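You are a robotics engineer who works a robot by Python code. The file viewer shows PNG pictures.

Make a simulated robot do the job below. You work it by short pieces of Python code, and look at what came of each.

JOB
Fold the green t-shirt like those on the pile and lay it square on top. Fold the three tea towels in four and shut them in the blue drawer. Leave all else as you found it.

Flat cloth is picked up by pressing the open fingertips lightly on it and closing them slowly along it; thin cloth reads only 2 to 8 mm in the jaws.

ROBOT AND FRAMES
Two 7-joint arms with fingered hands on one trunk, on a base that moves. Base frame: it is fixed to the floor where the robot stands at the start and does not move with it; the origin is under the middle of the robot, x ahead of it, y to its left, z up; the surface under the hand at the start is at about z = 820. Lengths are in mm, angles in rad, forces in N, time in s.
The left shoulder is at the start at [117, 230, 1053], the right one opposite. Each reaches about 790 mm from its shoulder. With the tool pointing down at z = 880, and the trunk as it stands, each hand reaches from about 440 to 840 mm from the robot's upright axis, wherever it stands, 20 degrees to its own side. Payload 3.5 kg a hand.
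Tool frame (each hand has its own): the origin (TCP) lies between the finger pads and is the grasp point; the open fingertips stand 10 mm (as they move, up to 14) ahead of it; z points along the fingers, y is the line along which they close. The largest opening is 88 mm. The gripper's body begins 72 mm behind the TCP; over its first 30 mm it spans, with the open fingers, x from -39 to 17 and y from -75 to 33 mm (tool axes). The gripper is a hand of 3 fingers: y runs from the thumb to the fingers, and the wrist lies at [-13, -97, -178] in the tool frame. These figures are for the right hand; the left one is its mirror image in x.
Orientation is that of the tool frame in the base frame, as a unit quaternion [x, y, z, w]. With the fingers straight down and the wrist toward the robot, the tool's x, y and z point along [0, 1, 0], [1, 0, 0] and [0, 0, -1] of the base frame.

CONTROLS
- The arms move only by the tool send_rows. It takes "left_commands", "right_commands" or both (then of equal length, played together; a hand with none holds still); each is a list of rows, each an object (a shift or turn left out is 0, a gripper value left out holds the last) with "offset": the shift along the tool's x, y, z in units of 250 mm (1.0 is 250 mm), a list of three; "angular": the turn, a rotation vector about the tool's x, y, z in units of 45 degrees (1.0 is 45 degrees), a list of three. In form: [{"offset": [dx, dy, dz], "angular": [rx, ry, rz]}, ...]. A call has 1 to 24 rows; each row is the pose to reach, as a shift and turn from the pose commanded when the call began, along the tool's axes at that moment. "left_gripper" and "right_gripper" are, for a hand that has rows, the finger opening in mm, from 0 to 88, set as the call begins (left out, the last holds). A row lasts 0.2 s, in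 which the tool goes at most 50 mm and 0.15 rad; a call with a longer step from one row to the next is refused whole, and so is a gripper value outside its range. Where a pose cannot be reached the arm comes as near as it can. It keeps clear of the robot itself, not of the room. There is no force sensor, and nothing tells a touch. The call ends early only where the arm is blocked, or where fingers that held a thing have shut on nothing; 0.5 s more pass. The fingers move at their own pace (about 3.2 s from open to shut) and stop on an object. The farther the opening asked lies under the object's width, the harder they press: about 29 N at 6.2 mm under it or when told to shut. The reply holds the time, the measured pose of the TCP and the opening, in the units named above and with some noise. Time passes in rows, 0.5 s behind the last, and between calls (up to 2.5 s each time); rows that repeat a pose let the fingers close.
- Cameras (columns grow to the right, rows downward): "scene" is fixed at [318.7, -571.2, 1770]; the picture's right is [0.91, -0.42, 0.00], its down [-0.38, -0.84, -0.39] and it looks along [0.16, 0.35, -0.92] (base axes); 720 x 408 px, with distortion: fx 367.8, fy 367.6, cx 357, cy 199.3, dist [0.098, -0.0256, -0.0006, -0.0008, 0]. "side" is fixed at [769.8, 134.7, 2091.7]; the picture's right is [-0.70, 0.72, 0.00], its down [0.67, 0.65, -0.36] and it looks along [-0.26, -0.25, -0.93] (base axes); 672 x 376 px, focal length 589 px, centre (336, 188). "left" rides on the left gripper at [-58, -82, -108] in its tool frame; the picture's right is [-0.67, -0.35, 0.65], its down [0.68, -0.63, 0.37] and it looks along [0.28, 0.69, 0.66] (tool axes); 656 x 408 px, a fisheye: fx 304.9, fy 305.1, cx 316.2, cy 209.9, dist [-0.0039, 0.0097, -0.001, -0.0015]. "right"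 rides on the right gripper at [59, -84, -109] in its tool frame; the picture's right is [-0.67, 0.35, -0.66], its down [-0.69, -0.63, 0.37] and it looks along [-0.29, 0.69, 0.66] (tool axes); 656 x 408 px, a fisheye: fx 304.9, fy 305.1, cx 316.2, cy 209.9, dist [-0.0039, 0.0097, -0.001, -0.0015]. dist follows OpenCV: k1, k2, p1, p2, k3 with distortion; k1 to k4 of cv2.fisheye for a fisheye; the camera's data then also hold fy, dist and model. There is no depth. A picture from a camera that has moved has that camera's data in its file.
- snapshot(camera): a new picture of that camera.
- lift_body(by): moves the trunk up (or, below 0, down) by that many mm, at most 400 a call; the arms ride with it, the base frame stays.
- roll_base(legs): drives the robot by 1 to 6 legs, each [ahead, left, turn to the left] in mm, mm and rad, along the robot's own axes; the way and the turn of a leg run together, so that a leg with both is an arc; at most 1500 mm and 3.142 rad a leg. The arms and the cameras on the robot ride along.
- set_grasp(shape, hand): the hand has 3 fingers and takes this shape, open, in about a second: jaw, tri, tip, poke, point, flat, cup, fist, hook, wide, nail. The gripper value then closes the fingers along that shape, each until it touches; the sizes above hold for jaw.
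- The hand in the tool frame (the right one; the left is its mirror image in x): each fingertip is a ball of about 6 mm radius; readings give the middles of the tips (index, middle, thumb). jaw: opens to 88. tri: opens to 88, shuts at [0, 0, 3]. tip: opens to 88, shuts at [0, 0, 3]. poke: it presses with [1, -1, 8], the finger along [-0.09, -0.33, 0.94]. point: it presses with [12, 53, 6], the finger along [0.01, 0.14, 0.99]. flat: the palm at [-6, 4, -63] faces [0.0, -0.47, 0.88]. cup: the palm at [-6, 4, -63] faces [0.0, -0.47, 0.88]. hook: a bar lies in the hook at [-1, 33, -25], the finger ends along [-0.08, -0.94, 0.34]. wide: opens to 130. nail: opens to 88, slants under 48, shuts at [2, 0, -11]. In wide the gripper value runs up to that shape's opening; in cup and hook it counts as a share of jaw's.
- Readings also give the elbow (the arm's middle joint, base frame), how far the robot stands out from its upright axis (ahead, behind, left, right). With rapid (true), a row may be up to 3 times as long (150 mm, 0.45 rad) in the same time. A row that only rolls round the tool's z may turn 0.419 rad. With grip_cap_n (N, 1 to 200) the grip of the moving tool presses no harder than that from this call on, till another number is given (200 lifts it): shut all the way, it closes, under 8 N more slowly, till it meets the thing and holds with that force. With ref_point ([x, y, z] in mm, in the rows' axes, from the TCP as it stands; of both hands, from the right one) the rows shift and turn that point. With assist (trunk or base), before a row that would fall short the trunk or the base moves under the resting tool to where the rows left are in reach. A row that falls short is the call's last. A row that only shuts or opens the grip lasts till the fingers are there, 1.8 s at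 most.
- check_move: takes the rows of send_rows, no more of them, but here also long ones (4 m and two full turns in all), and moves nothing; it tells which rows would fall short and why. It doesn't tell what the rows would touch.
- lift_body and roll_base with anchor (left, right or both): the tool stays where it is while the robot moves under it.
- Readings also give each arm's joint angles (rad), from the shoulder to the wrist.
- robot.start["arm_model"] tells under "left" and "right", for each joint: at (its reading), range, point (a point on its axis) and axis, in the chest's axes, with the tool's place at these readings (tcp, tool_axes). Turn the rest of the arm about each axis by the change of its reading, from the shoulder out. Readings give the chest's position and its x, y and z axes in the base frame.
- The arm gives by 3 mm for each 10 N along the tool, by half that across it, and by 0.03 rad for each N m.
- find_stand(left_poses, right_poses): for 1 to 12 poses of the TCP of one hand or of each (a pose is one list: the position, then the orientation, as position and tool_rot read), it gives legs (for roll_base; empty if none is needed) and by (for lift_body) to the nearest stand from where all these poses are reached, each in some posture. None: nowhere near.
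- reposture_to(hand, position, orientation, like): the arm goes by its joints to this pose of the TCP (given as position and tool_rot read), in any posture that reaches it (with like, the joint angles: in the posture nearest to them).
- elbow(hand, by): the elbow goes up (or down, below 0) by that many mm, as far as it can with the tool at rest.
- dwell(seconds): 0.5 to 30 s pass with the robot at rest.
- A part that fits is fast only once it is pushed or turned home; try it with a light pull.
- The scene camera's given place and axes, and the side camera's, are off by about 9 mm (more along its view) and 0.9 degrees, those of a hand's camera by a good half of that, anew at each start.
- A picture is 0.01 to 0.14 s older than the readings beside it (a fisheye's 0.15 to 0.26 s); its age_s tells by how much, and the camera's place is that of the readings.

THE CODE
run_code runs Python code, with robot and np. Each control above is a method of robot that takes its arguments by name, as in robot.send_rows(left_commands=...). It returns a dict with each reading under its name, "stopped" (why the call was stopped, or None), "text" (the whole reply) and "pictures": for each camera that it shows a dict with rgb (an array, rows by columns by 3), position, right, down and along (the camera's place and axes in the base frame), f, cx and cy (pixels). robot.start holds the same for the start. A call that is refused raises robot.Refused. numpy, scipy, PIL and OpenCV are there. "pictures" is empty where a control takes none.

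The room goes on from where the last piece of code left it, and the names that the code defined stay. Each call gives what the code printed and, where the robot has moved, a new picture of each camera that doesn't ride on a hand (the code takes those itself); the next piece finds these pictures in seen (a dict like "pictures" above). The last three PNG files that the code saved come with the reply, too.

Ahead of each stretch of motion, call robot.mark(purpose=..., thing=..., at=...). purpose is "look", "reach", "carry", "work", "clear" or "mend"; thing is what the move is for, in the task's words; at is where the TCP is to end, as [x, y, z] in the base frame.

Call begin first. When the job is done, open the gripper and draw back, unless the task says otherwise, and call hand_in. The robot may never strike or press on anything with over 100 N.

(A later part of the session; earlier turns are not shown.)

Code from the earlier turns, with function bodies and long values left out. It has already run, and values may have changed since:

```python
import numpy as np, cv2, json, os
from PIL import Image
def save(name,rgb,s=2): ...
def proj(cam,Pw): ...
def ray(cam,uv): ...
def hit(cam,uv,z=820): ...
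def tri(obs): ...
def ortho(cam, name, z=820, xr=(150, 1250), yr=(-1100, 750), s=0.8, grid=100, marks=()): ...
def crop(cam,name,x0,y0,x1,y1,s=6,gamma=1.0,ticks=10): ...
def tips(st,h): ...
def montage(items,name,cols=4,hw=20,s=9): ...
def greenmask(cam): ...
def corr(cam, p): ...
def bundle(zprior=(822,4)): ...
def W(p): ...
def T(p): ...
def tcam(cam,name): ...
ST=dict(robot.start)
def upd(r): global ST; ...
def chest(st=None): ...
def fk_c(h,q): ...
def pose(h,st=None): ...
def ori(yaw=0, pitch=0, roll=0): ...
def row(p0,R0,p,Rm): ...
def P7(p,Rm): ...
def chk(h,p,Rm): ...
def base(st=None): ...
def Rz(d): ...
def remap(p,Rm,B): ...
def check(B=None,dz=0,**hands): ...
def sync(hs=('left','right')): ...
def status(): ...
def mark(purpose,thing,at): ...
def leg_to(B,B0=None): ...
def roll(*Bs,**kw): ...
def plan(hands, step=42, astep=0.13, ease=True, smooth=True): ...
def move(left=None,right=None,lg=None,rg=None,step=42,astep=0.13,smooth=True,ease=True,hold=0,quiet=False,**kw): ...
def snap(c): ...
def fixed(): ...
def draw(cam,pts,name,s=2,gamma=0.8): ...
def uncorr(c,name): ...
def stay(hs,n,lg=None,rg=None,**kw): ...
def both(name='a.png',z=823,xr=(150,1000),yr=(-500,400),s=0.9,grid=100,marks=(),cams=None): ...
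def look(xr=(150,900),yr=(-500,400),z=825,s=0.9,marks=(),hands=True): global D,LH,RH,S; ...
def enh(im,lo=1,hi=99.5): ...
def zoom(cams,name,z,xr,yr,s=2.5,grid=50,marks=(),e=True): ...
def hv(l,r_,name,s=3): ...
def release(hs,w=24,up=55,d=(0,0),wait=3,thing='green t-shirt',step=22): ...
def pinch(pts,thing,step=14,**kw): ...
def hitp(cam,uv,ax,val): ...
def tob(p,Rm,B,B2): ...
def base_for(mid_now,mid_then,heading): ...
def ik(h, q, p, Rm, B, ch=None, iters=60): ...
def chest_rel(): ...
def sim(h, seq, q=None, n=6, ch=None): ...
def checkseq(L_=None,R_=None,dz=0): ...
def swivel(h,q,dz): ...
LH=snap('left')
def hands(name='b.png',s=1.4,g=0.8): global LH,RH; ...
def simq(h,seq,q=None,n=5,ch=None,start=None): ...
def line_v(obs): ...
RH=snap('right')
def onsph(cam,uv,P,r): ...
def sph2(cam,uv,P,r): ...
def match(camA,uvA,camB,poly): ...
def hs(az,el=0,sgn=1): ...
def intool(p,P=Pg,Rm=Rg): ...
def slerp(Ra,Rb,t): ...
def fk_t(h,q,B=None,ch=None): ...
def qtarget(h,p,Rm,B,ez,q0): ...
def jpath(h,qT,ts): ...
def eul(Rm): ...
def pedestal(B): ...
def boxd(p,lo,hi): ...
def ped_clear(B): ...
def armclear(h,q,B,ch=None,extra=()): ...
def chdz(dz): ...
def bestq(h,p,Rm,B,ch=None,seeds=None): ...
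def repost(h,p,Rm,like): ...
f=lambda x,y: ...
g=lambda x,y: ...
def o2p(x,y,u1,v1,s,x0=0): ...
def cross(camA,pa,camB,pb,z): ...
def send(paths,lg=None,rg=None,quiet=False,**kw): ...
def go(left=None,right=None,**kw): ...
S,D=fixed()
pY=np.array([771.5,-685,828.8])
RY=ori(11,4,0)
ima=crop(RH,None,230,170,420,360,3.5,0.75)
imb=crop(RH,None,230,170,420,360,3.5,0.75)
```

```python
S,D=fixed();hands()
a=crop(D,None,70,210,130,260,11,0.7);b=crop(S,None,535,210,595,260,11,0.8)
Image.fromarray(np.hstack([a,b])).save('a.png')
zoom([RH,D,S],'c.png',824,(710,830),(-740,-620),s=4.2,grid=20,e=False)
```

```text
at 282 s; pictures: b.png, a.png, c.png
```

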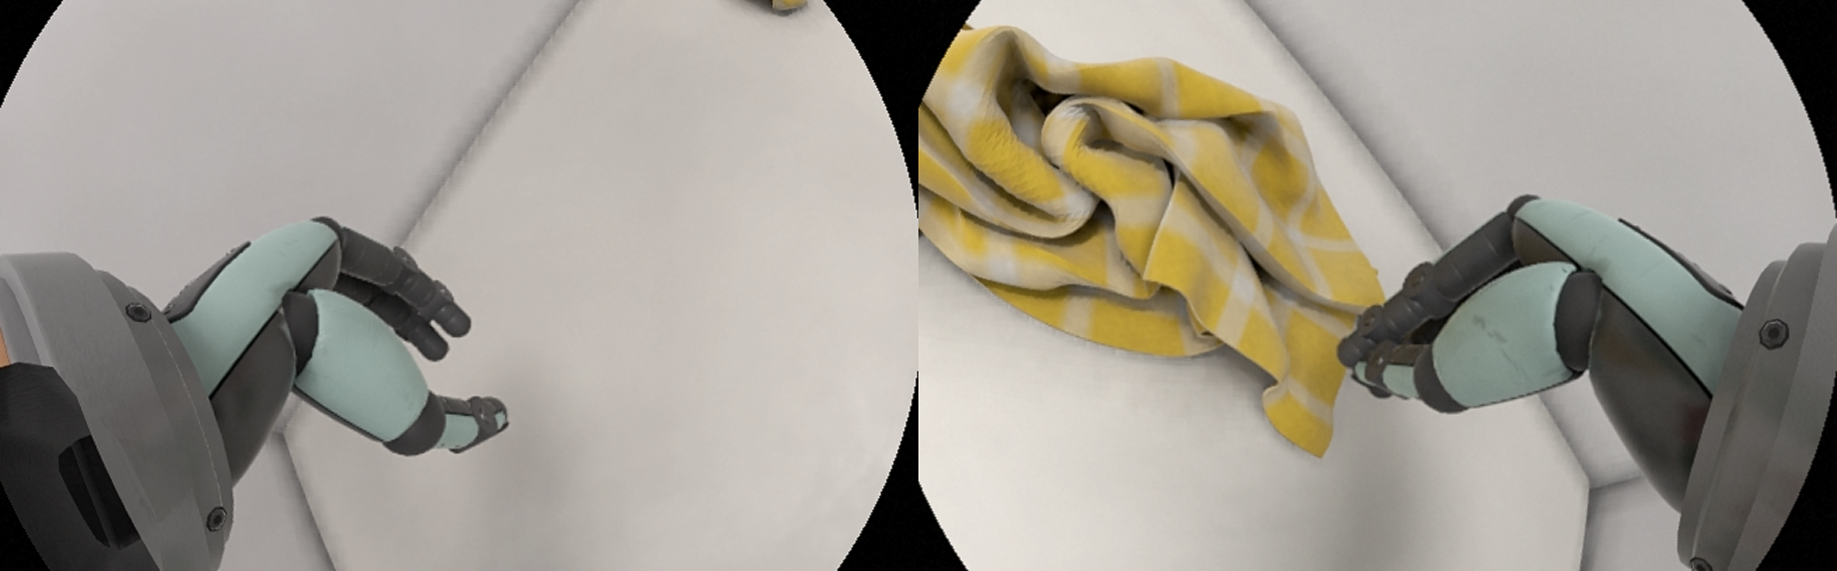

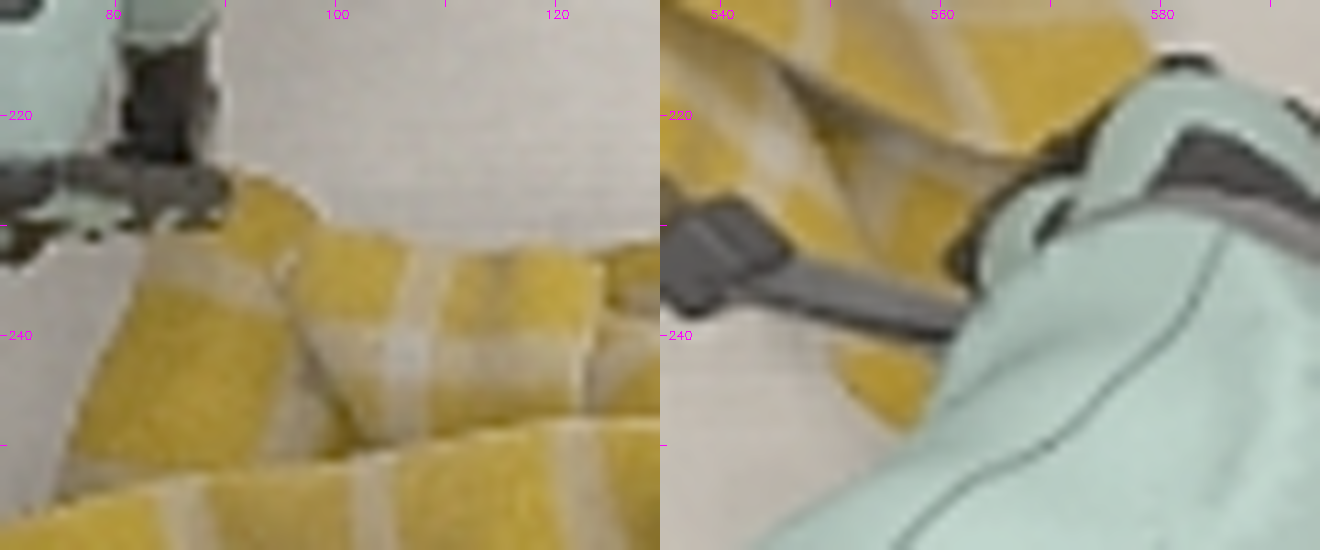

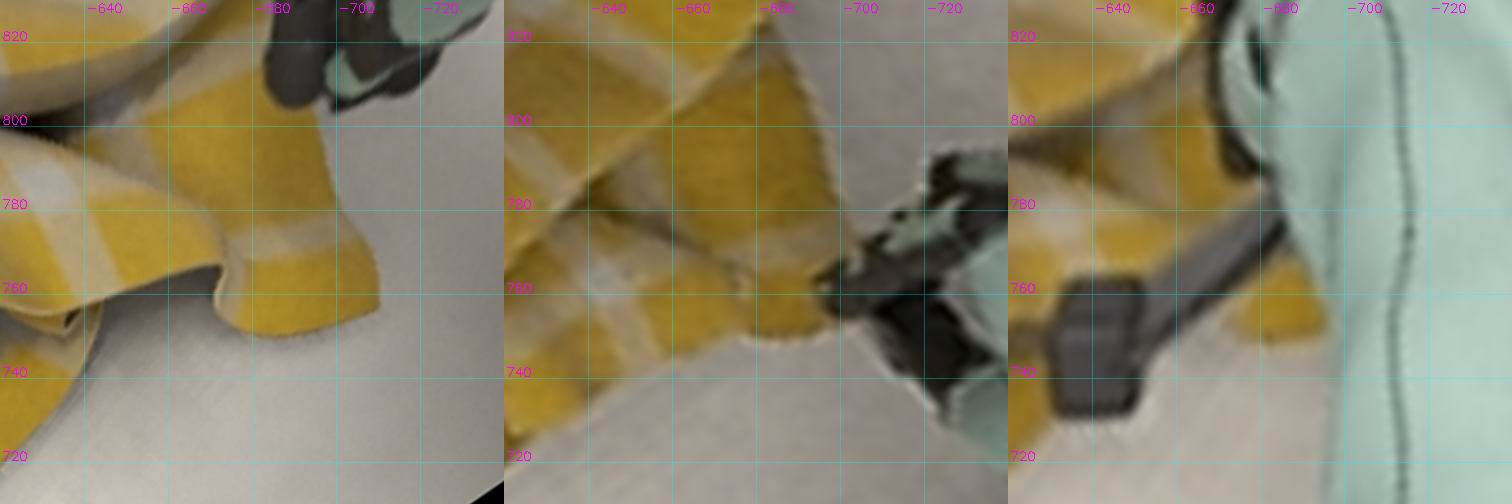

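```python
pY=np.array([776,-688,828.5]);RY=ori(16,0,0)
print(check(right=[(pY+[0,0,10],RY),(pY,RY),(pY+[4,0,-3],RY)],dz=-30));print(check(right=[(pY+[0,0,10],RY),(pY,RY),(pY+[4,0,-3],RY)],dz=-45))
```

```text
right hand would fall short: row 1, 2, 3 (row 1: the arm is stretched; short by 12.0 mm and 0.052 rad; the last pose is in reach with the trunk moved by -50.0 mm
right hand would fall short: row 1, 2, 3 (row 1: the arm is stretched; short by 12.0 mm and 0.07 rad; the last pose is in reach with the trunk moved by -50.0 mm
at 282 s; pictures: scene, side
```

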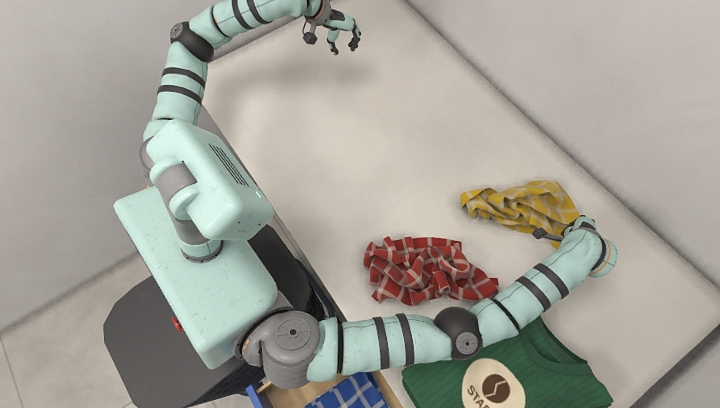

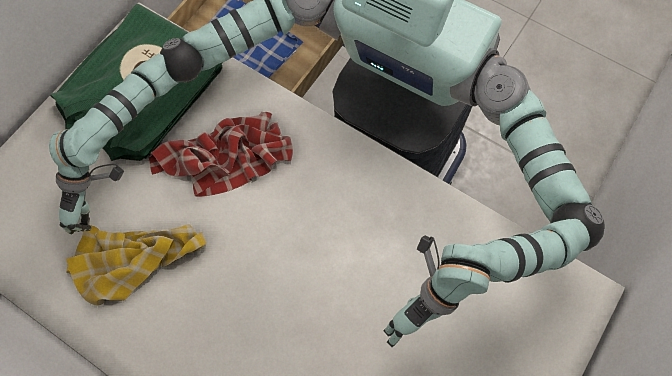

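```python
mark('mend','yellow tea towel',pY)
r=upd(robot.lift_body(by=-50,anchor='right'));sync();status();print(chest_rel()[0])
pY=np.array([776,-688,828.5]);RY=ori(15,0,0)
go(right=[(pY+[-3,2,30],RY),(pY,RY)],rg=29,step=10)
hands();ima=crop(RH,'a.png',230,170,420,360,4.5,0.75);print(ST['right_fingertips'])
```

```text
t=283.7 base=[ -20.3 -302.9    2.5] stopped=None
 l p=[ 5.873e+02 -3.000e-01  9.714e+02] err=[0. 0. 0.] rot_err=0.000 w=31.3 elbow=[ 278.  184. 1029.] q=[ 1.63  1.41 -0.7   1.72  1.99 -1.69  0.96]
 r p=[ 758.7 -678.9  880.2] err=[0. 0. 0.] rot_err=0.000 w=0.0 elbow=[ 371. -716.  977.] q=[ 1.55  1.12 -0.65  0.92  1.69 -1.36  0.3 ]
[ 84.02138952  -1.20669118 984.2       ]
rows 7
t=285.4 base=[ -20.3 -302.9    2.5] stopped=None
 l p=[ 5.867e+02 -2.000e-01  9.703e+02] err=[-0.6  0.1 -1.1] rot_err=0.003 w=31.3 elbow=[ 278.  184. 1029.] q=[ 1.62  1.41 -0.7   1.72  1.98 -1.69  0.96]
 r p=[ 778.  -687.8  831.1] err=[2.  0.2 2.6] rot_err=0.006 w=28.9 elbow=[ 404. -663.  979.] q=[ 1.66  0.93 -0.64  0.46  1.69 -1.34 -0.05]
[[4.9, 19.8, 3.5], [-9.4, 19.7, 3.1], [-0.4, -20.7, 1.9]]
at 285 s; pictures: scene, side, b.png, a.png
```

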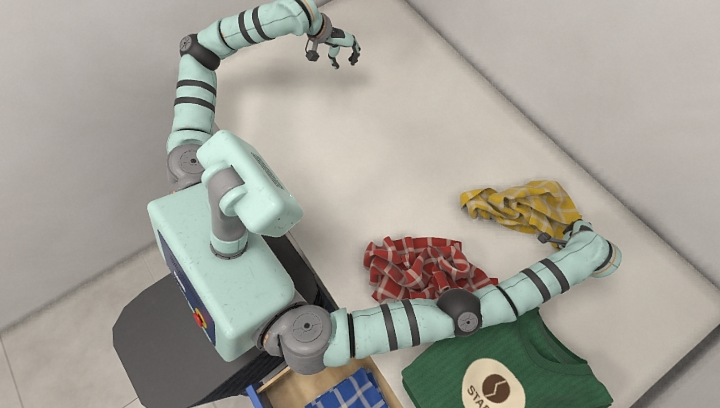

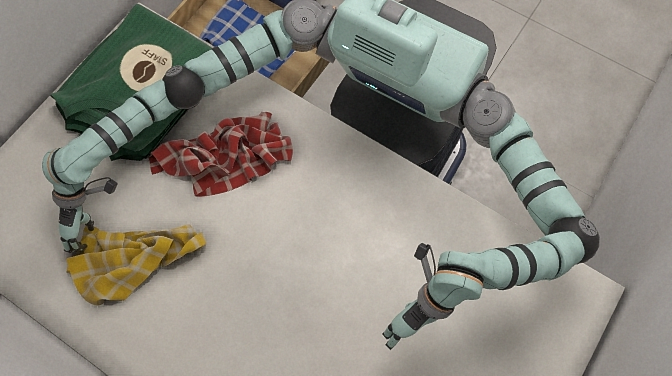

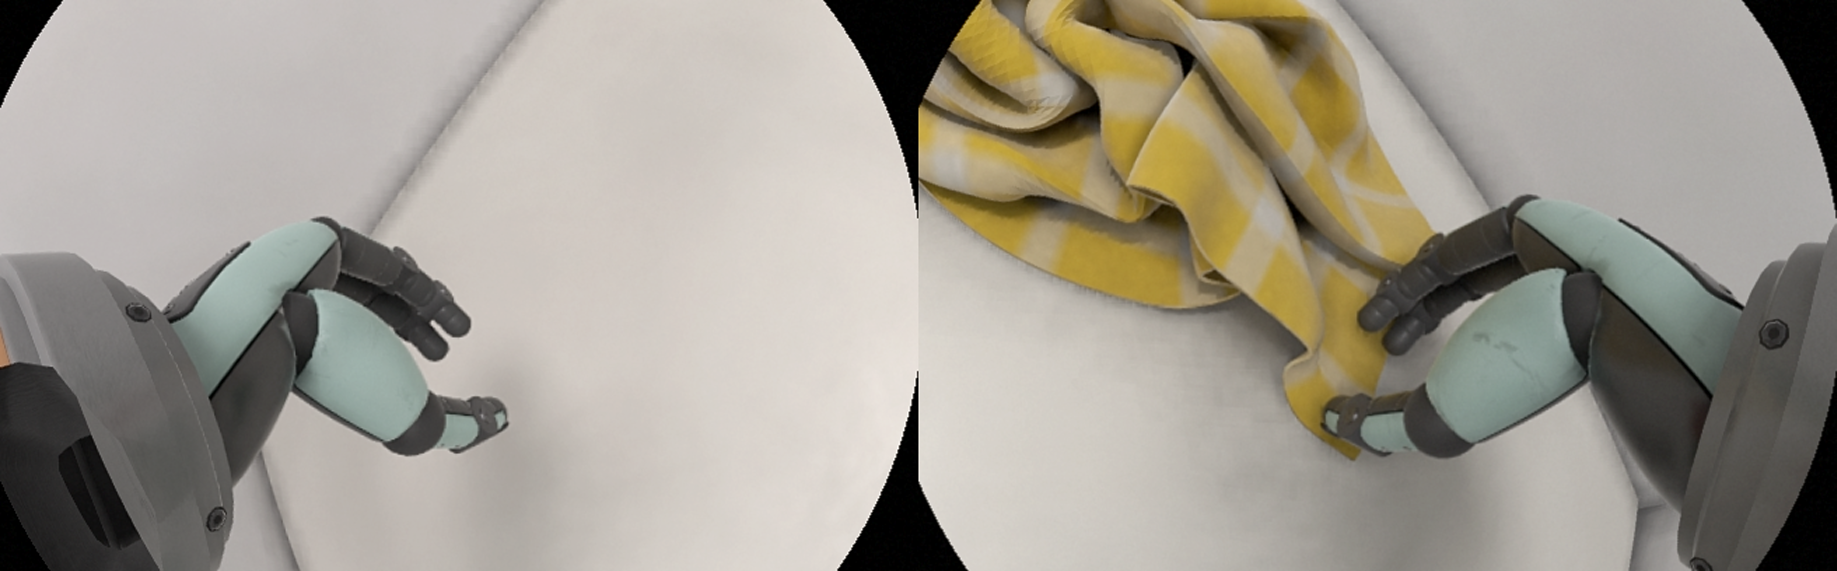

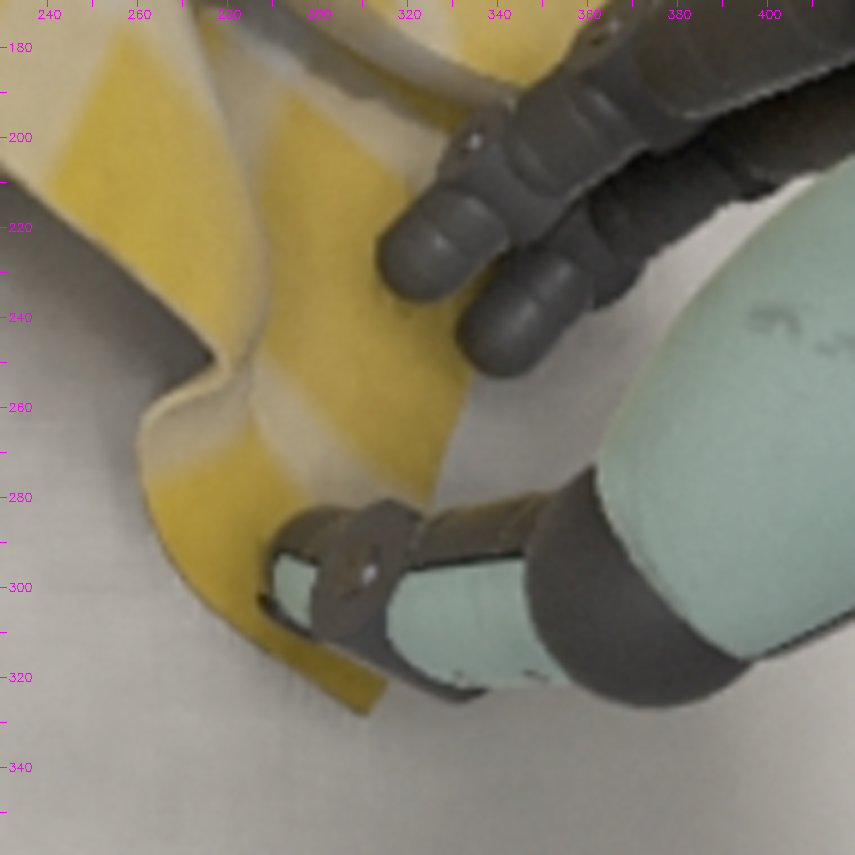

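```python
mark('work','yellow tea towel',pY)
stay(['right'],1,rg=0)
hands();crop(RH,'a.png',230,170,420,360,4.5,0.75);print(ST['right_fingertips'])
```

```text
rows 1
t=287.4 base=[ -20.4 -302.9    2.5] stopped=None
 l p=[5.872e+02 1.000e-01 9.698e+02] err=[-0.1  0.4 -1.6] rot_err=0.002 w=31.3 elbow=[ 279.  184. 1028.] q=[ 1.62  1.41 -0.7   1.72  1.98 -1.69  0.96]
 r p=[ 777.6 -687.2  831.4] err=[1.6 0.8 2.9] rot_err=0.007 w=0.0 elbow=[ 406. -661.  979.] q=[ 1.66  0.92 -0.64  0.45  1.69 -1.35 -0.05]
[[5.1, 1.4, 2.5], [-9.6, 0.7, 3.6], [0.1, -8.2, 2.6]]
at 288 s; pictures: scene, side, b.png, a.png
```

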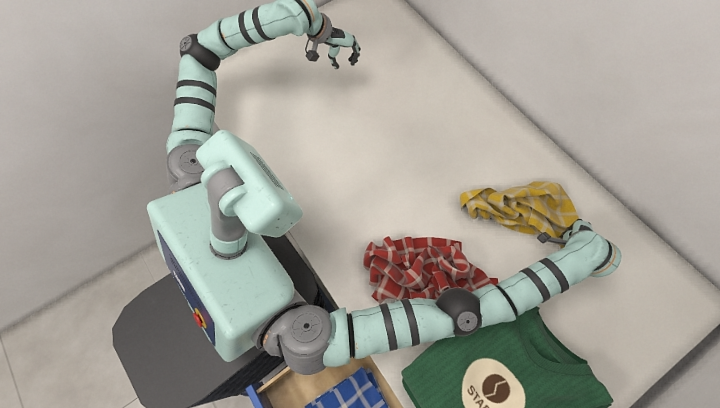

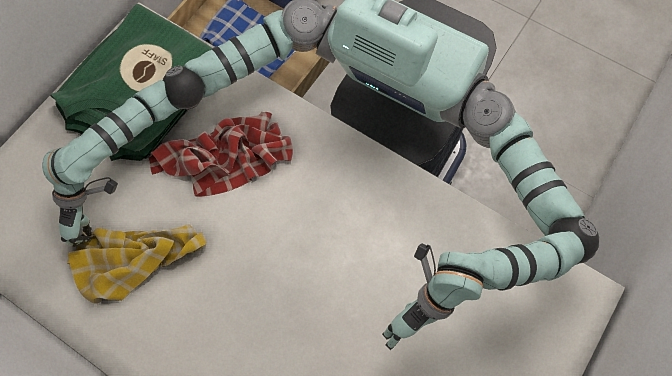

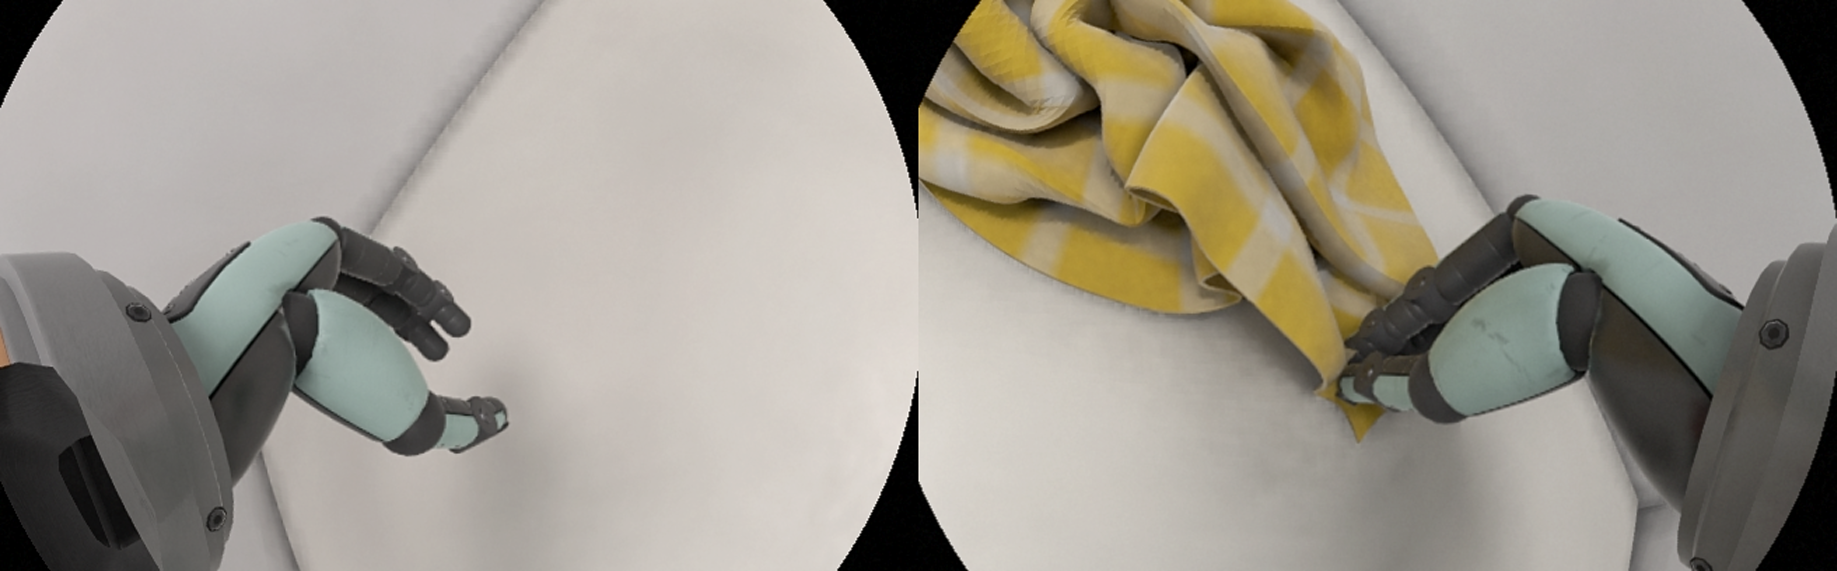

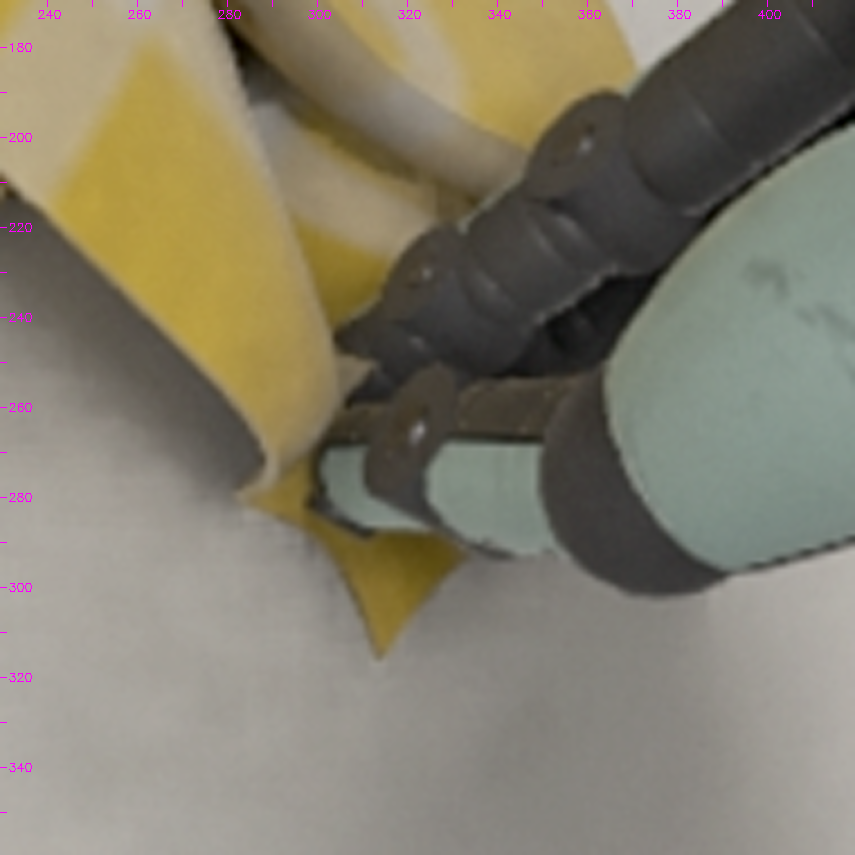

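```python
go(right=[(pY+[-20,12,90],RY)],step=24)
hands();crop(RH,'a.png',200,170,420,400,4,0.75);print(ST['right_fingertips'])
```

```text
rows 5
t=289.6 base=[ -20.3 -302.9    2.5] stopped=None
 l p=[ 5.880e+02 -6.000e-01  9.698e+02] err=[ 0.7 -0.4 -1.6] rot_err=0.004 w=31.3 elbow=[ 278.  184. 1029.] q=[ 1.63  1.41 -0.7   1.72  1.99 -1.69  0.96]
 r p=[ 757.1 -676.1  917.5] err=[ 1.1 -0.1 -1. ] rot_err=0.008 w=0.0 elbow=[ 391. -687. 1006.] q=[ 1.72  1.04 -0.62  0.7   1.74 -1.58  0.22]
[[5.1, 1.4, 2.5], [-9.5, 0.4, 3.2], [0.1, -8.2, 2.6]]
at 290 s; pictures: scene, side, b.png, a.png
```

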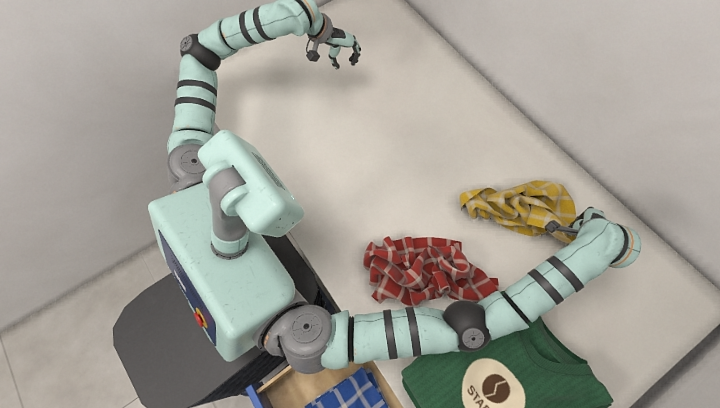

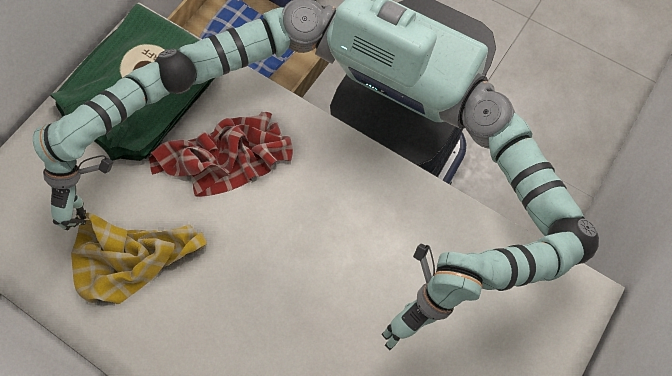

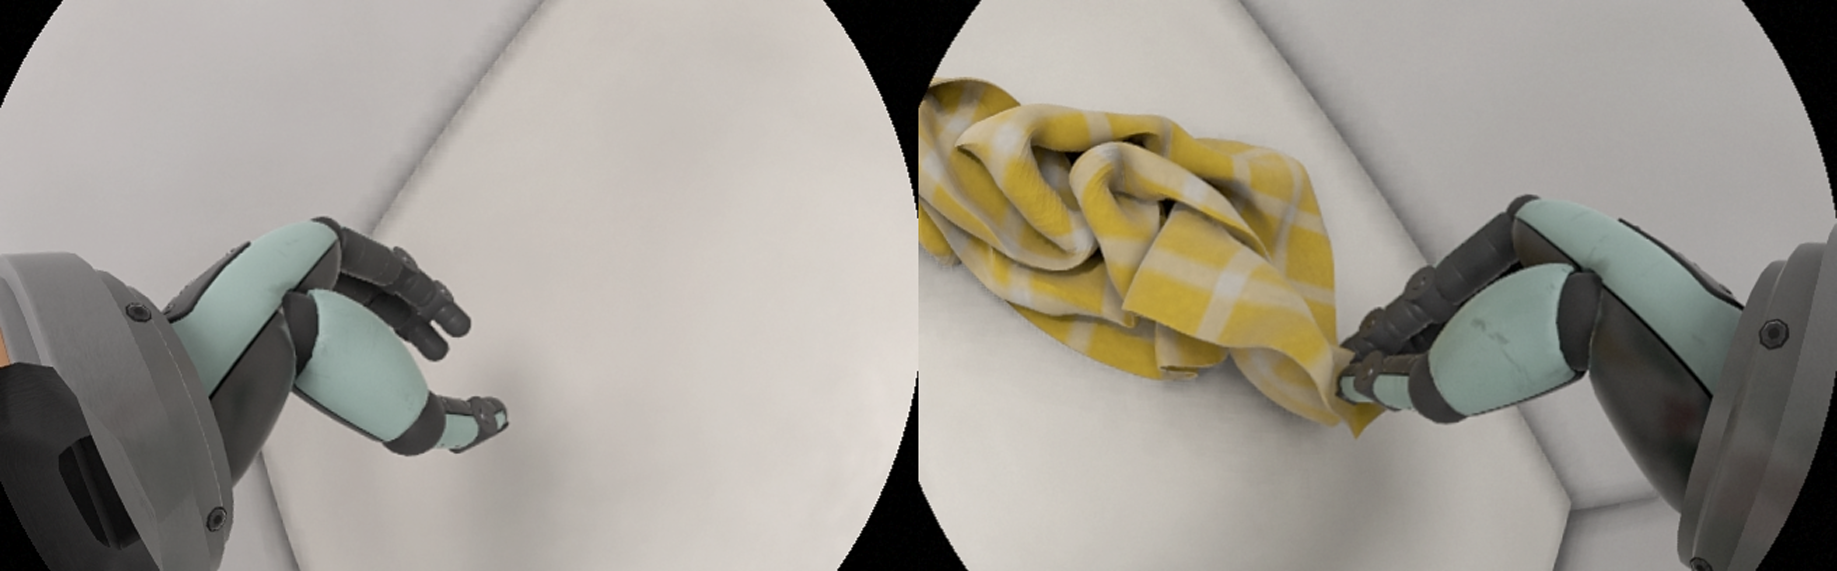

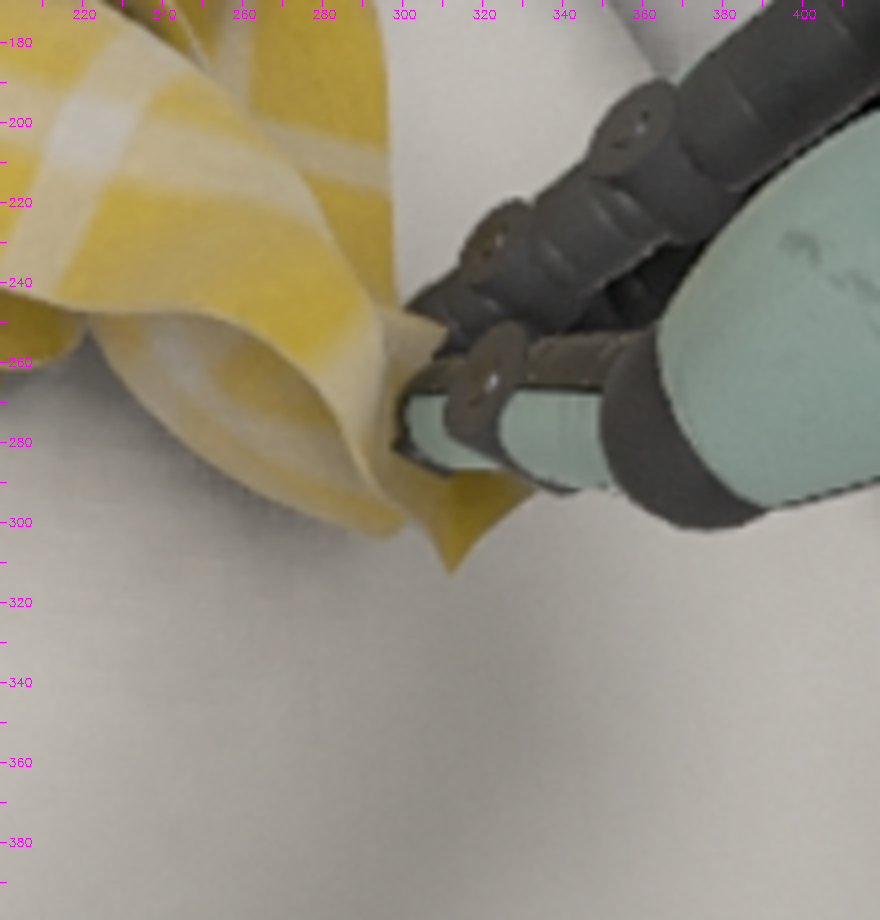

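```python
B=base();H=hs(15,-20,-1)
Rp=[((735,-620,1120),ori(18,15,-10)),((670,-470,1300),slerp(ori(20,30,-10),H,.5)),((590,-300,1395),H)]
Lp=[((540,-10,975),ori(-24,10)),((470,-30,975),ori(-38,26)),((420,-70,975),ori(-50,38))]
sim('right',[(B,p,R) for p,R in Rp],n=8);sim('left',[(B,p,R) for p,R in Lp],n=8)
print(check(left=Lp,right=Rp))
```

```text
r [ 735 -620 1120] e=0 elbow [ 380. -682. 1077.] v -698..-682 zmin 1011 wrist [ 592. -645. 1268.] [ 1.99  1.11 -0.62  0.95  1.66 -1.7   0.42]
r [ 670 -470 1300] e=0 elbow [ 382. -642. 1123.] v -684..-642 zmin 1080 wrist [ 499. -562. 1373.] [ 2.2   0.99 -0.47  1.12  1.71 -1.56 -0.17]
r [ 590 -300 1395] e=0 elbow [ 345. -515. 1213.] v -631..-515 zmin 1131 wrist [ 455. -440. 1467.] [ 2.61  0.61 -0.44  0.63  1.88 -1.69 -0.9 ]
l [540 -10 975] e=0 elbow [ 211.  218. 1034.] v 191..218 zmin 1027 wrist [ 426.   56. 1135.] [ 1.36  1.65 -0.5   1.98  2.   -1.32  0.72]
l [470 -30 975] e=0 elbow [  84.  207. 1115.] v 207..225 zmin 1040 wrist [ 344.   85. 1093.] [ 1.3   2.18 -0.78  2.28  2.52 -0.43 -0.28]
l [420 -70 975] e=0 elbow [  55.  223. 1061.] v 208..223 zmin 1061 wrist [ 307.   85. 1055.] [ 2.08  2.23 -1.6   2.45  2.84 -0.4  -0.83]
every row is in reach
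at 290 s; pictures: scene, side
```

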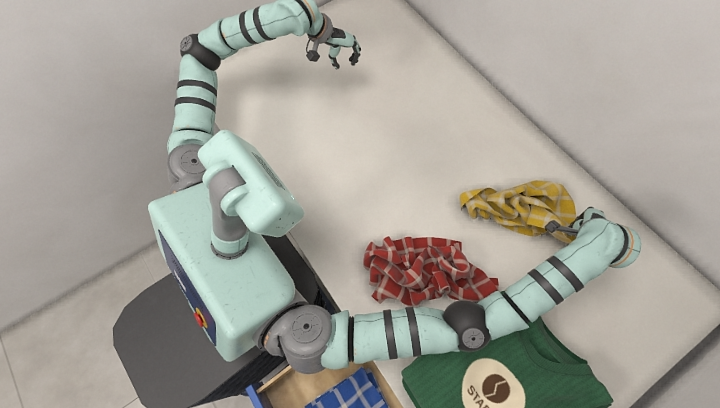

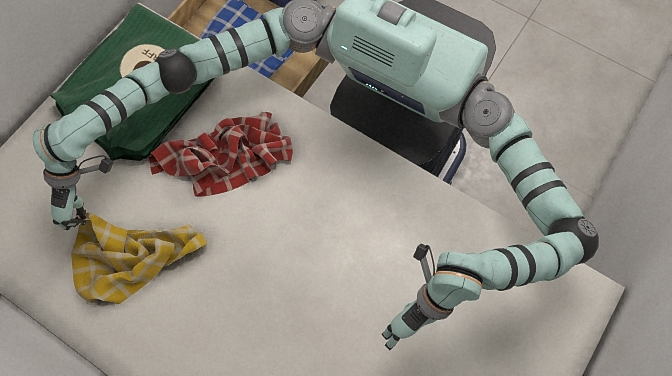

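```python
Lp=[((585,-15,972),ori(-30,4)),((578,-45,975),ori(-50,10)),((570,-70,978),ori(-68,16))]
sim('left',[(B,p,R) for p,R in Lp],n=8)
mark('work','yellow tea towel',(590,-300,1445))
go(left=Lp,right=Rp,step=36)
r=upd(robot.lift_body(by=50));sync();status()
if r['stopped']: print(r['text'])
S,D=fixed();hands()
```

```text
l [585 -15 972] e=0 elbow [ 277.  190. 1014.] v 187..190 zmin 1014 wrist [ 493.   54. 1145.] [ 1.53  1.4  -0.59  1.7   2.08 -1.58  0.61]
l [578 -45 975] e=0 elbow [286. 185. 992.] v 185..190 zmin 992 wrist [ 504.   64. 1135.] [ 1.44  1.33 -0.47  1.65  2.25 -1.54  0.23]
l [570 -70 978] e=0 elbow [305. 171. 971.] v 171..184 zmin 971 wrist [ 527.   72. 1124.] [ 1.41  1.22 -0.39  1.55  2.47 -1.63 -0.06]
rows 20
t=294.9 base=[ -20.3 -302.9    2.5] stopped=None
 l p=[570.9 -69.5 976.1] err=[ 0.9  0.5 -1.9] rot_err=0.006 w=31.3 elbow=[306. 168. 971.] q=[ 1.43  1.22 -0.4   1.56  2.46 -1.63 -0.04]
 r p=[ 593.1 -298.6 1393.3] err=[ 3.1  1.4 -1.7] rot_err=0.005 w=0.0 elbow=[ 335. -507. 1219.] q=[ 2.66  0.59 -0.46  0.56  1.88 -1.68 -0.94]
t=296.3 base=[ -20.3 -302.9    2.5] stopped=None
 l p=[ 572.3  -69.2 1024. ] err=[0. 0. 0.] rot_err=0.000 w=31.3 elbow=[ 294.  154. 1029.] q=[ 1.37  1.12 -0.44  1.45  2.43 -1.64 -0.11]
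 r p=[ 596.2 -297.8 1441.4] err=[0. 0. 0.] rot_err=0.000 w=0.0 elbow=[ 316. -488. 1274.] q=[ 2.52  0.46 -0.06  0.47  1.54 -1.73 -1.03]
at 297 s; pictures: scene, side, b.png
```

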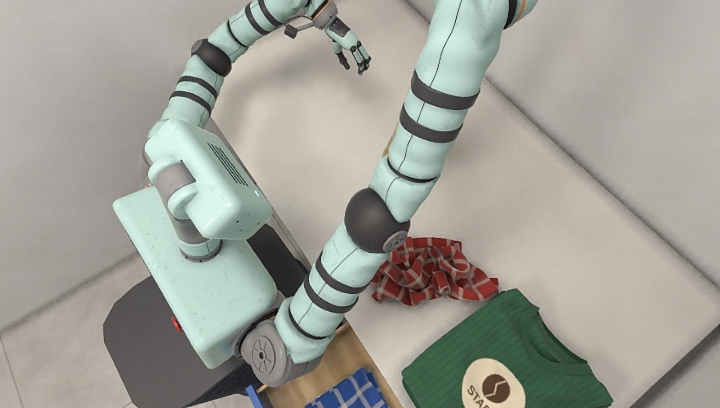

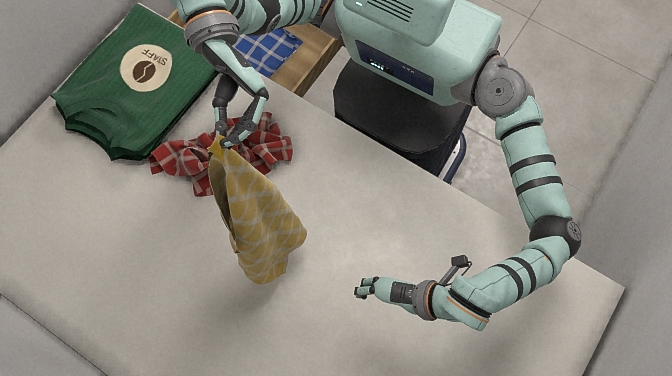

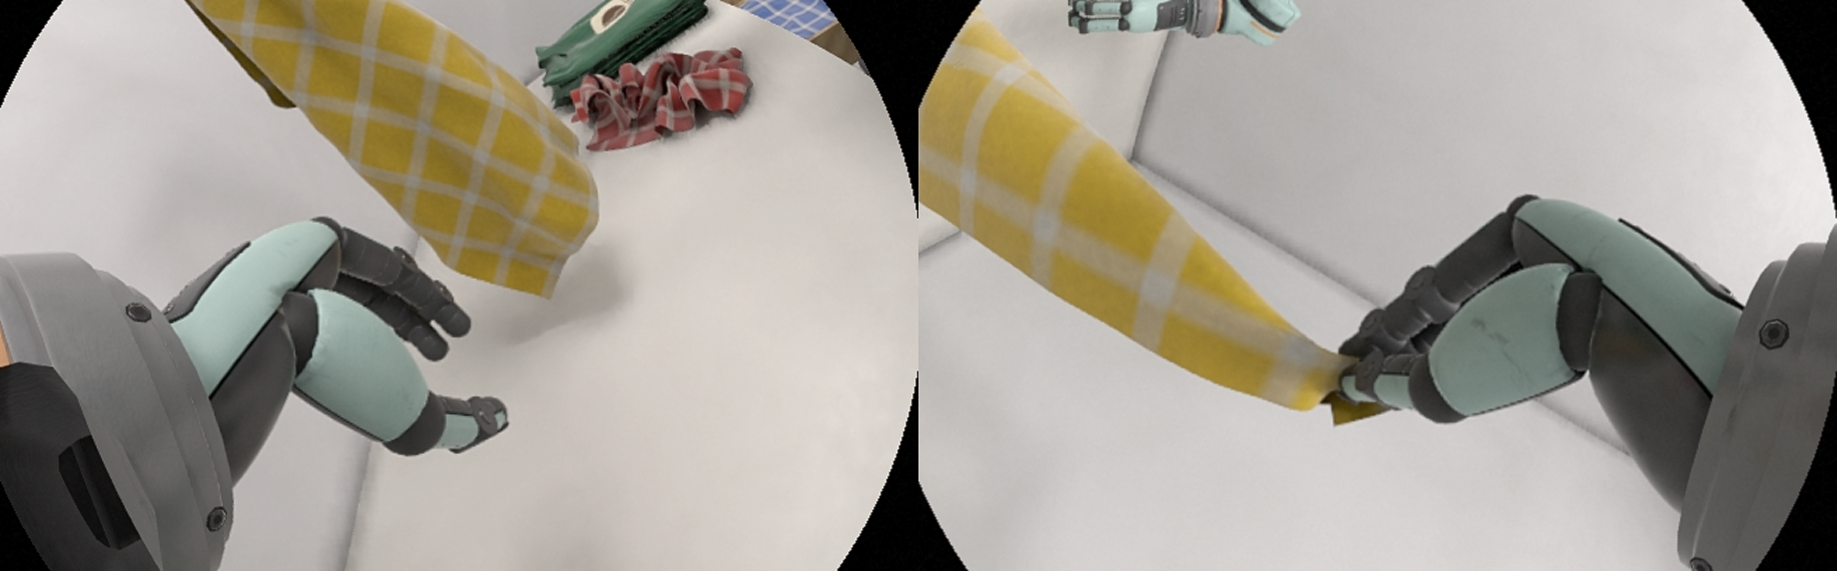

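```python
S,D=fixed();hands()
a=crop(D,None,195,125,325,295,5,0.65);b=crop(LH,None,130,0,450,226,3.762,0.75)
h_=min(a.shape[0],b.shape[0]);Image.fromarray(np.hstack([a[:h_],b[:h_]])).save('a.png')
```

```text
at 300 s; pictures: b.png, a.png
```

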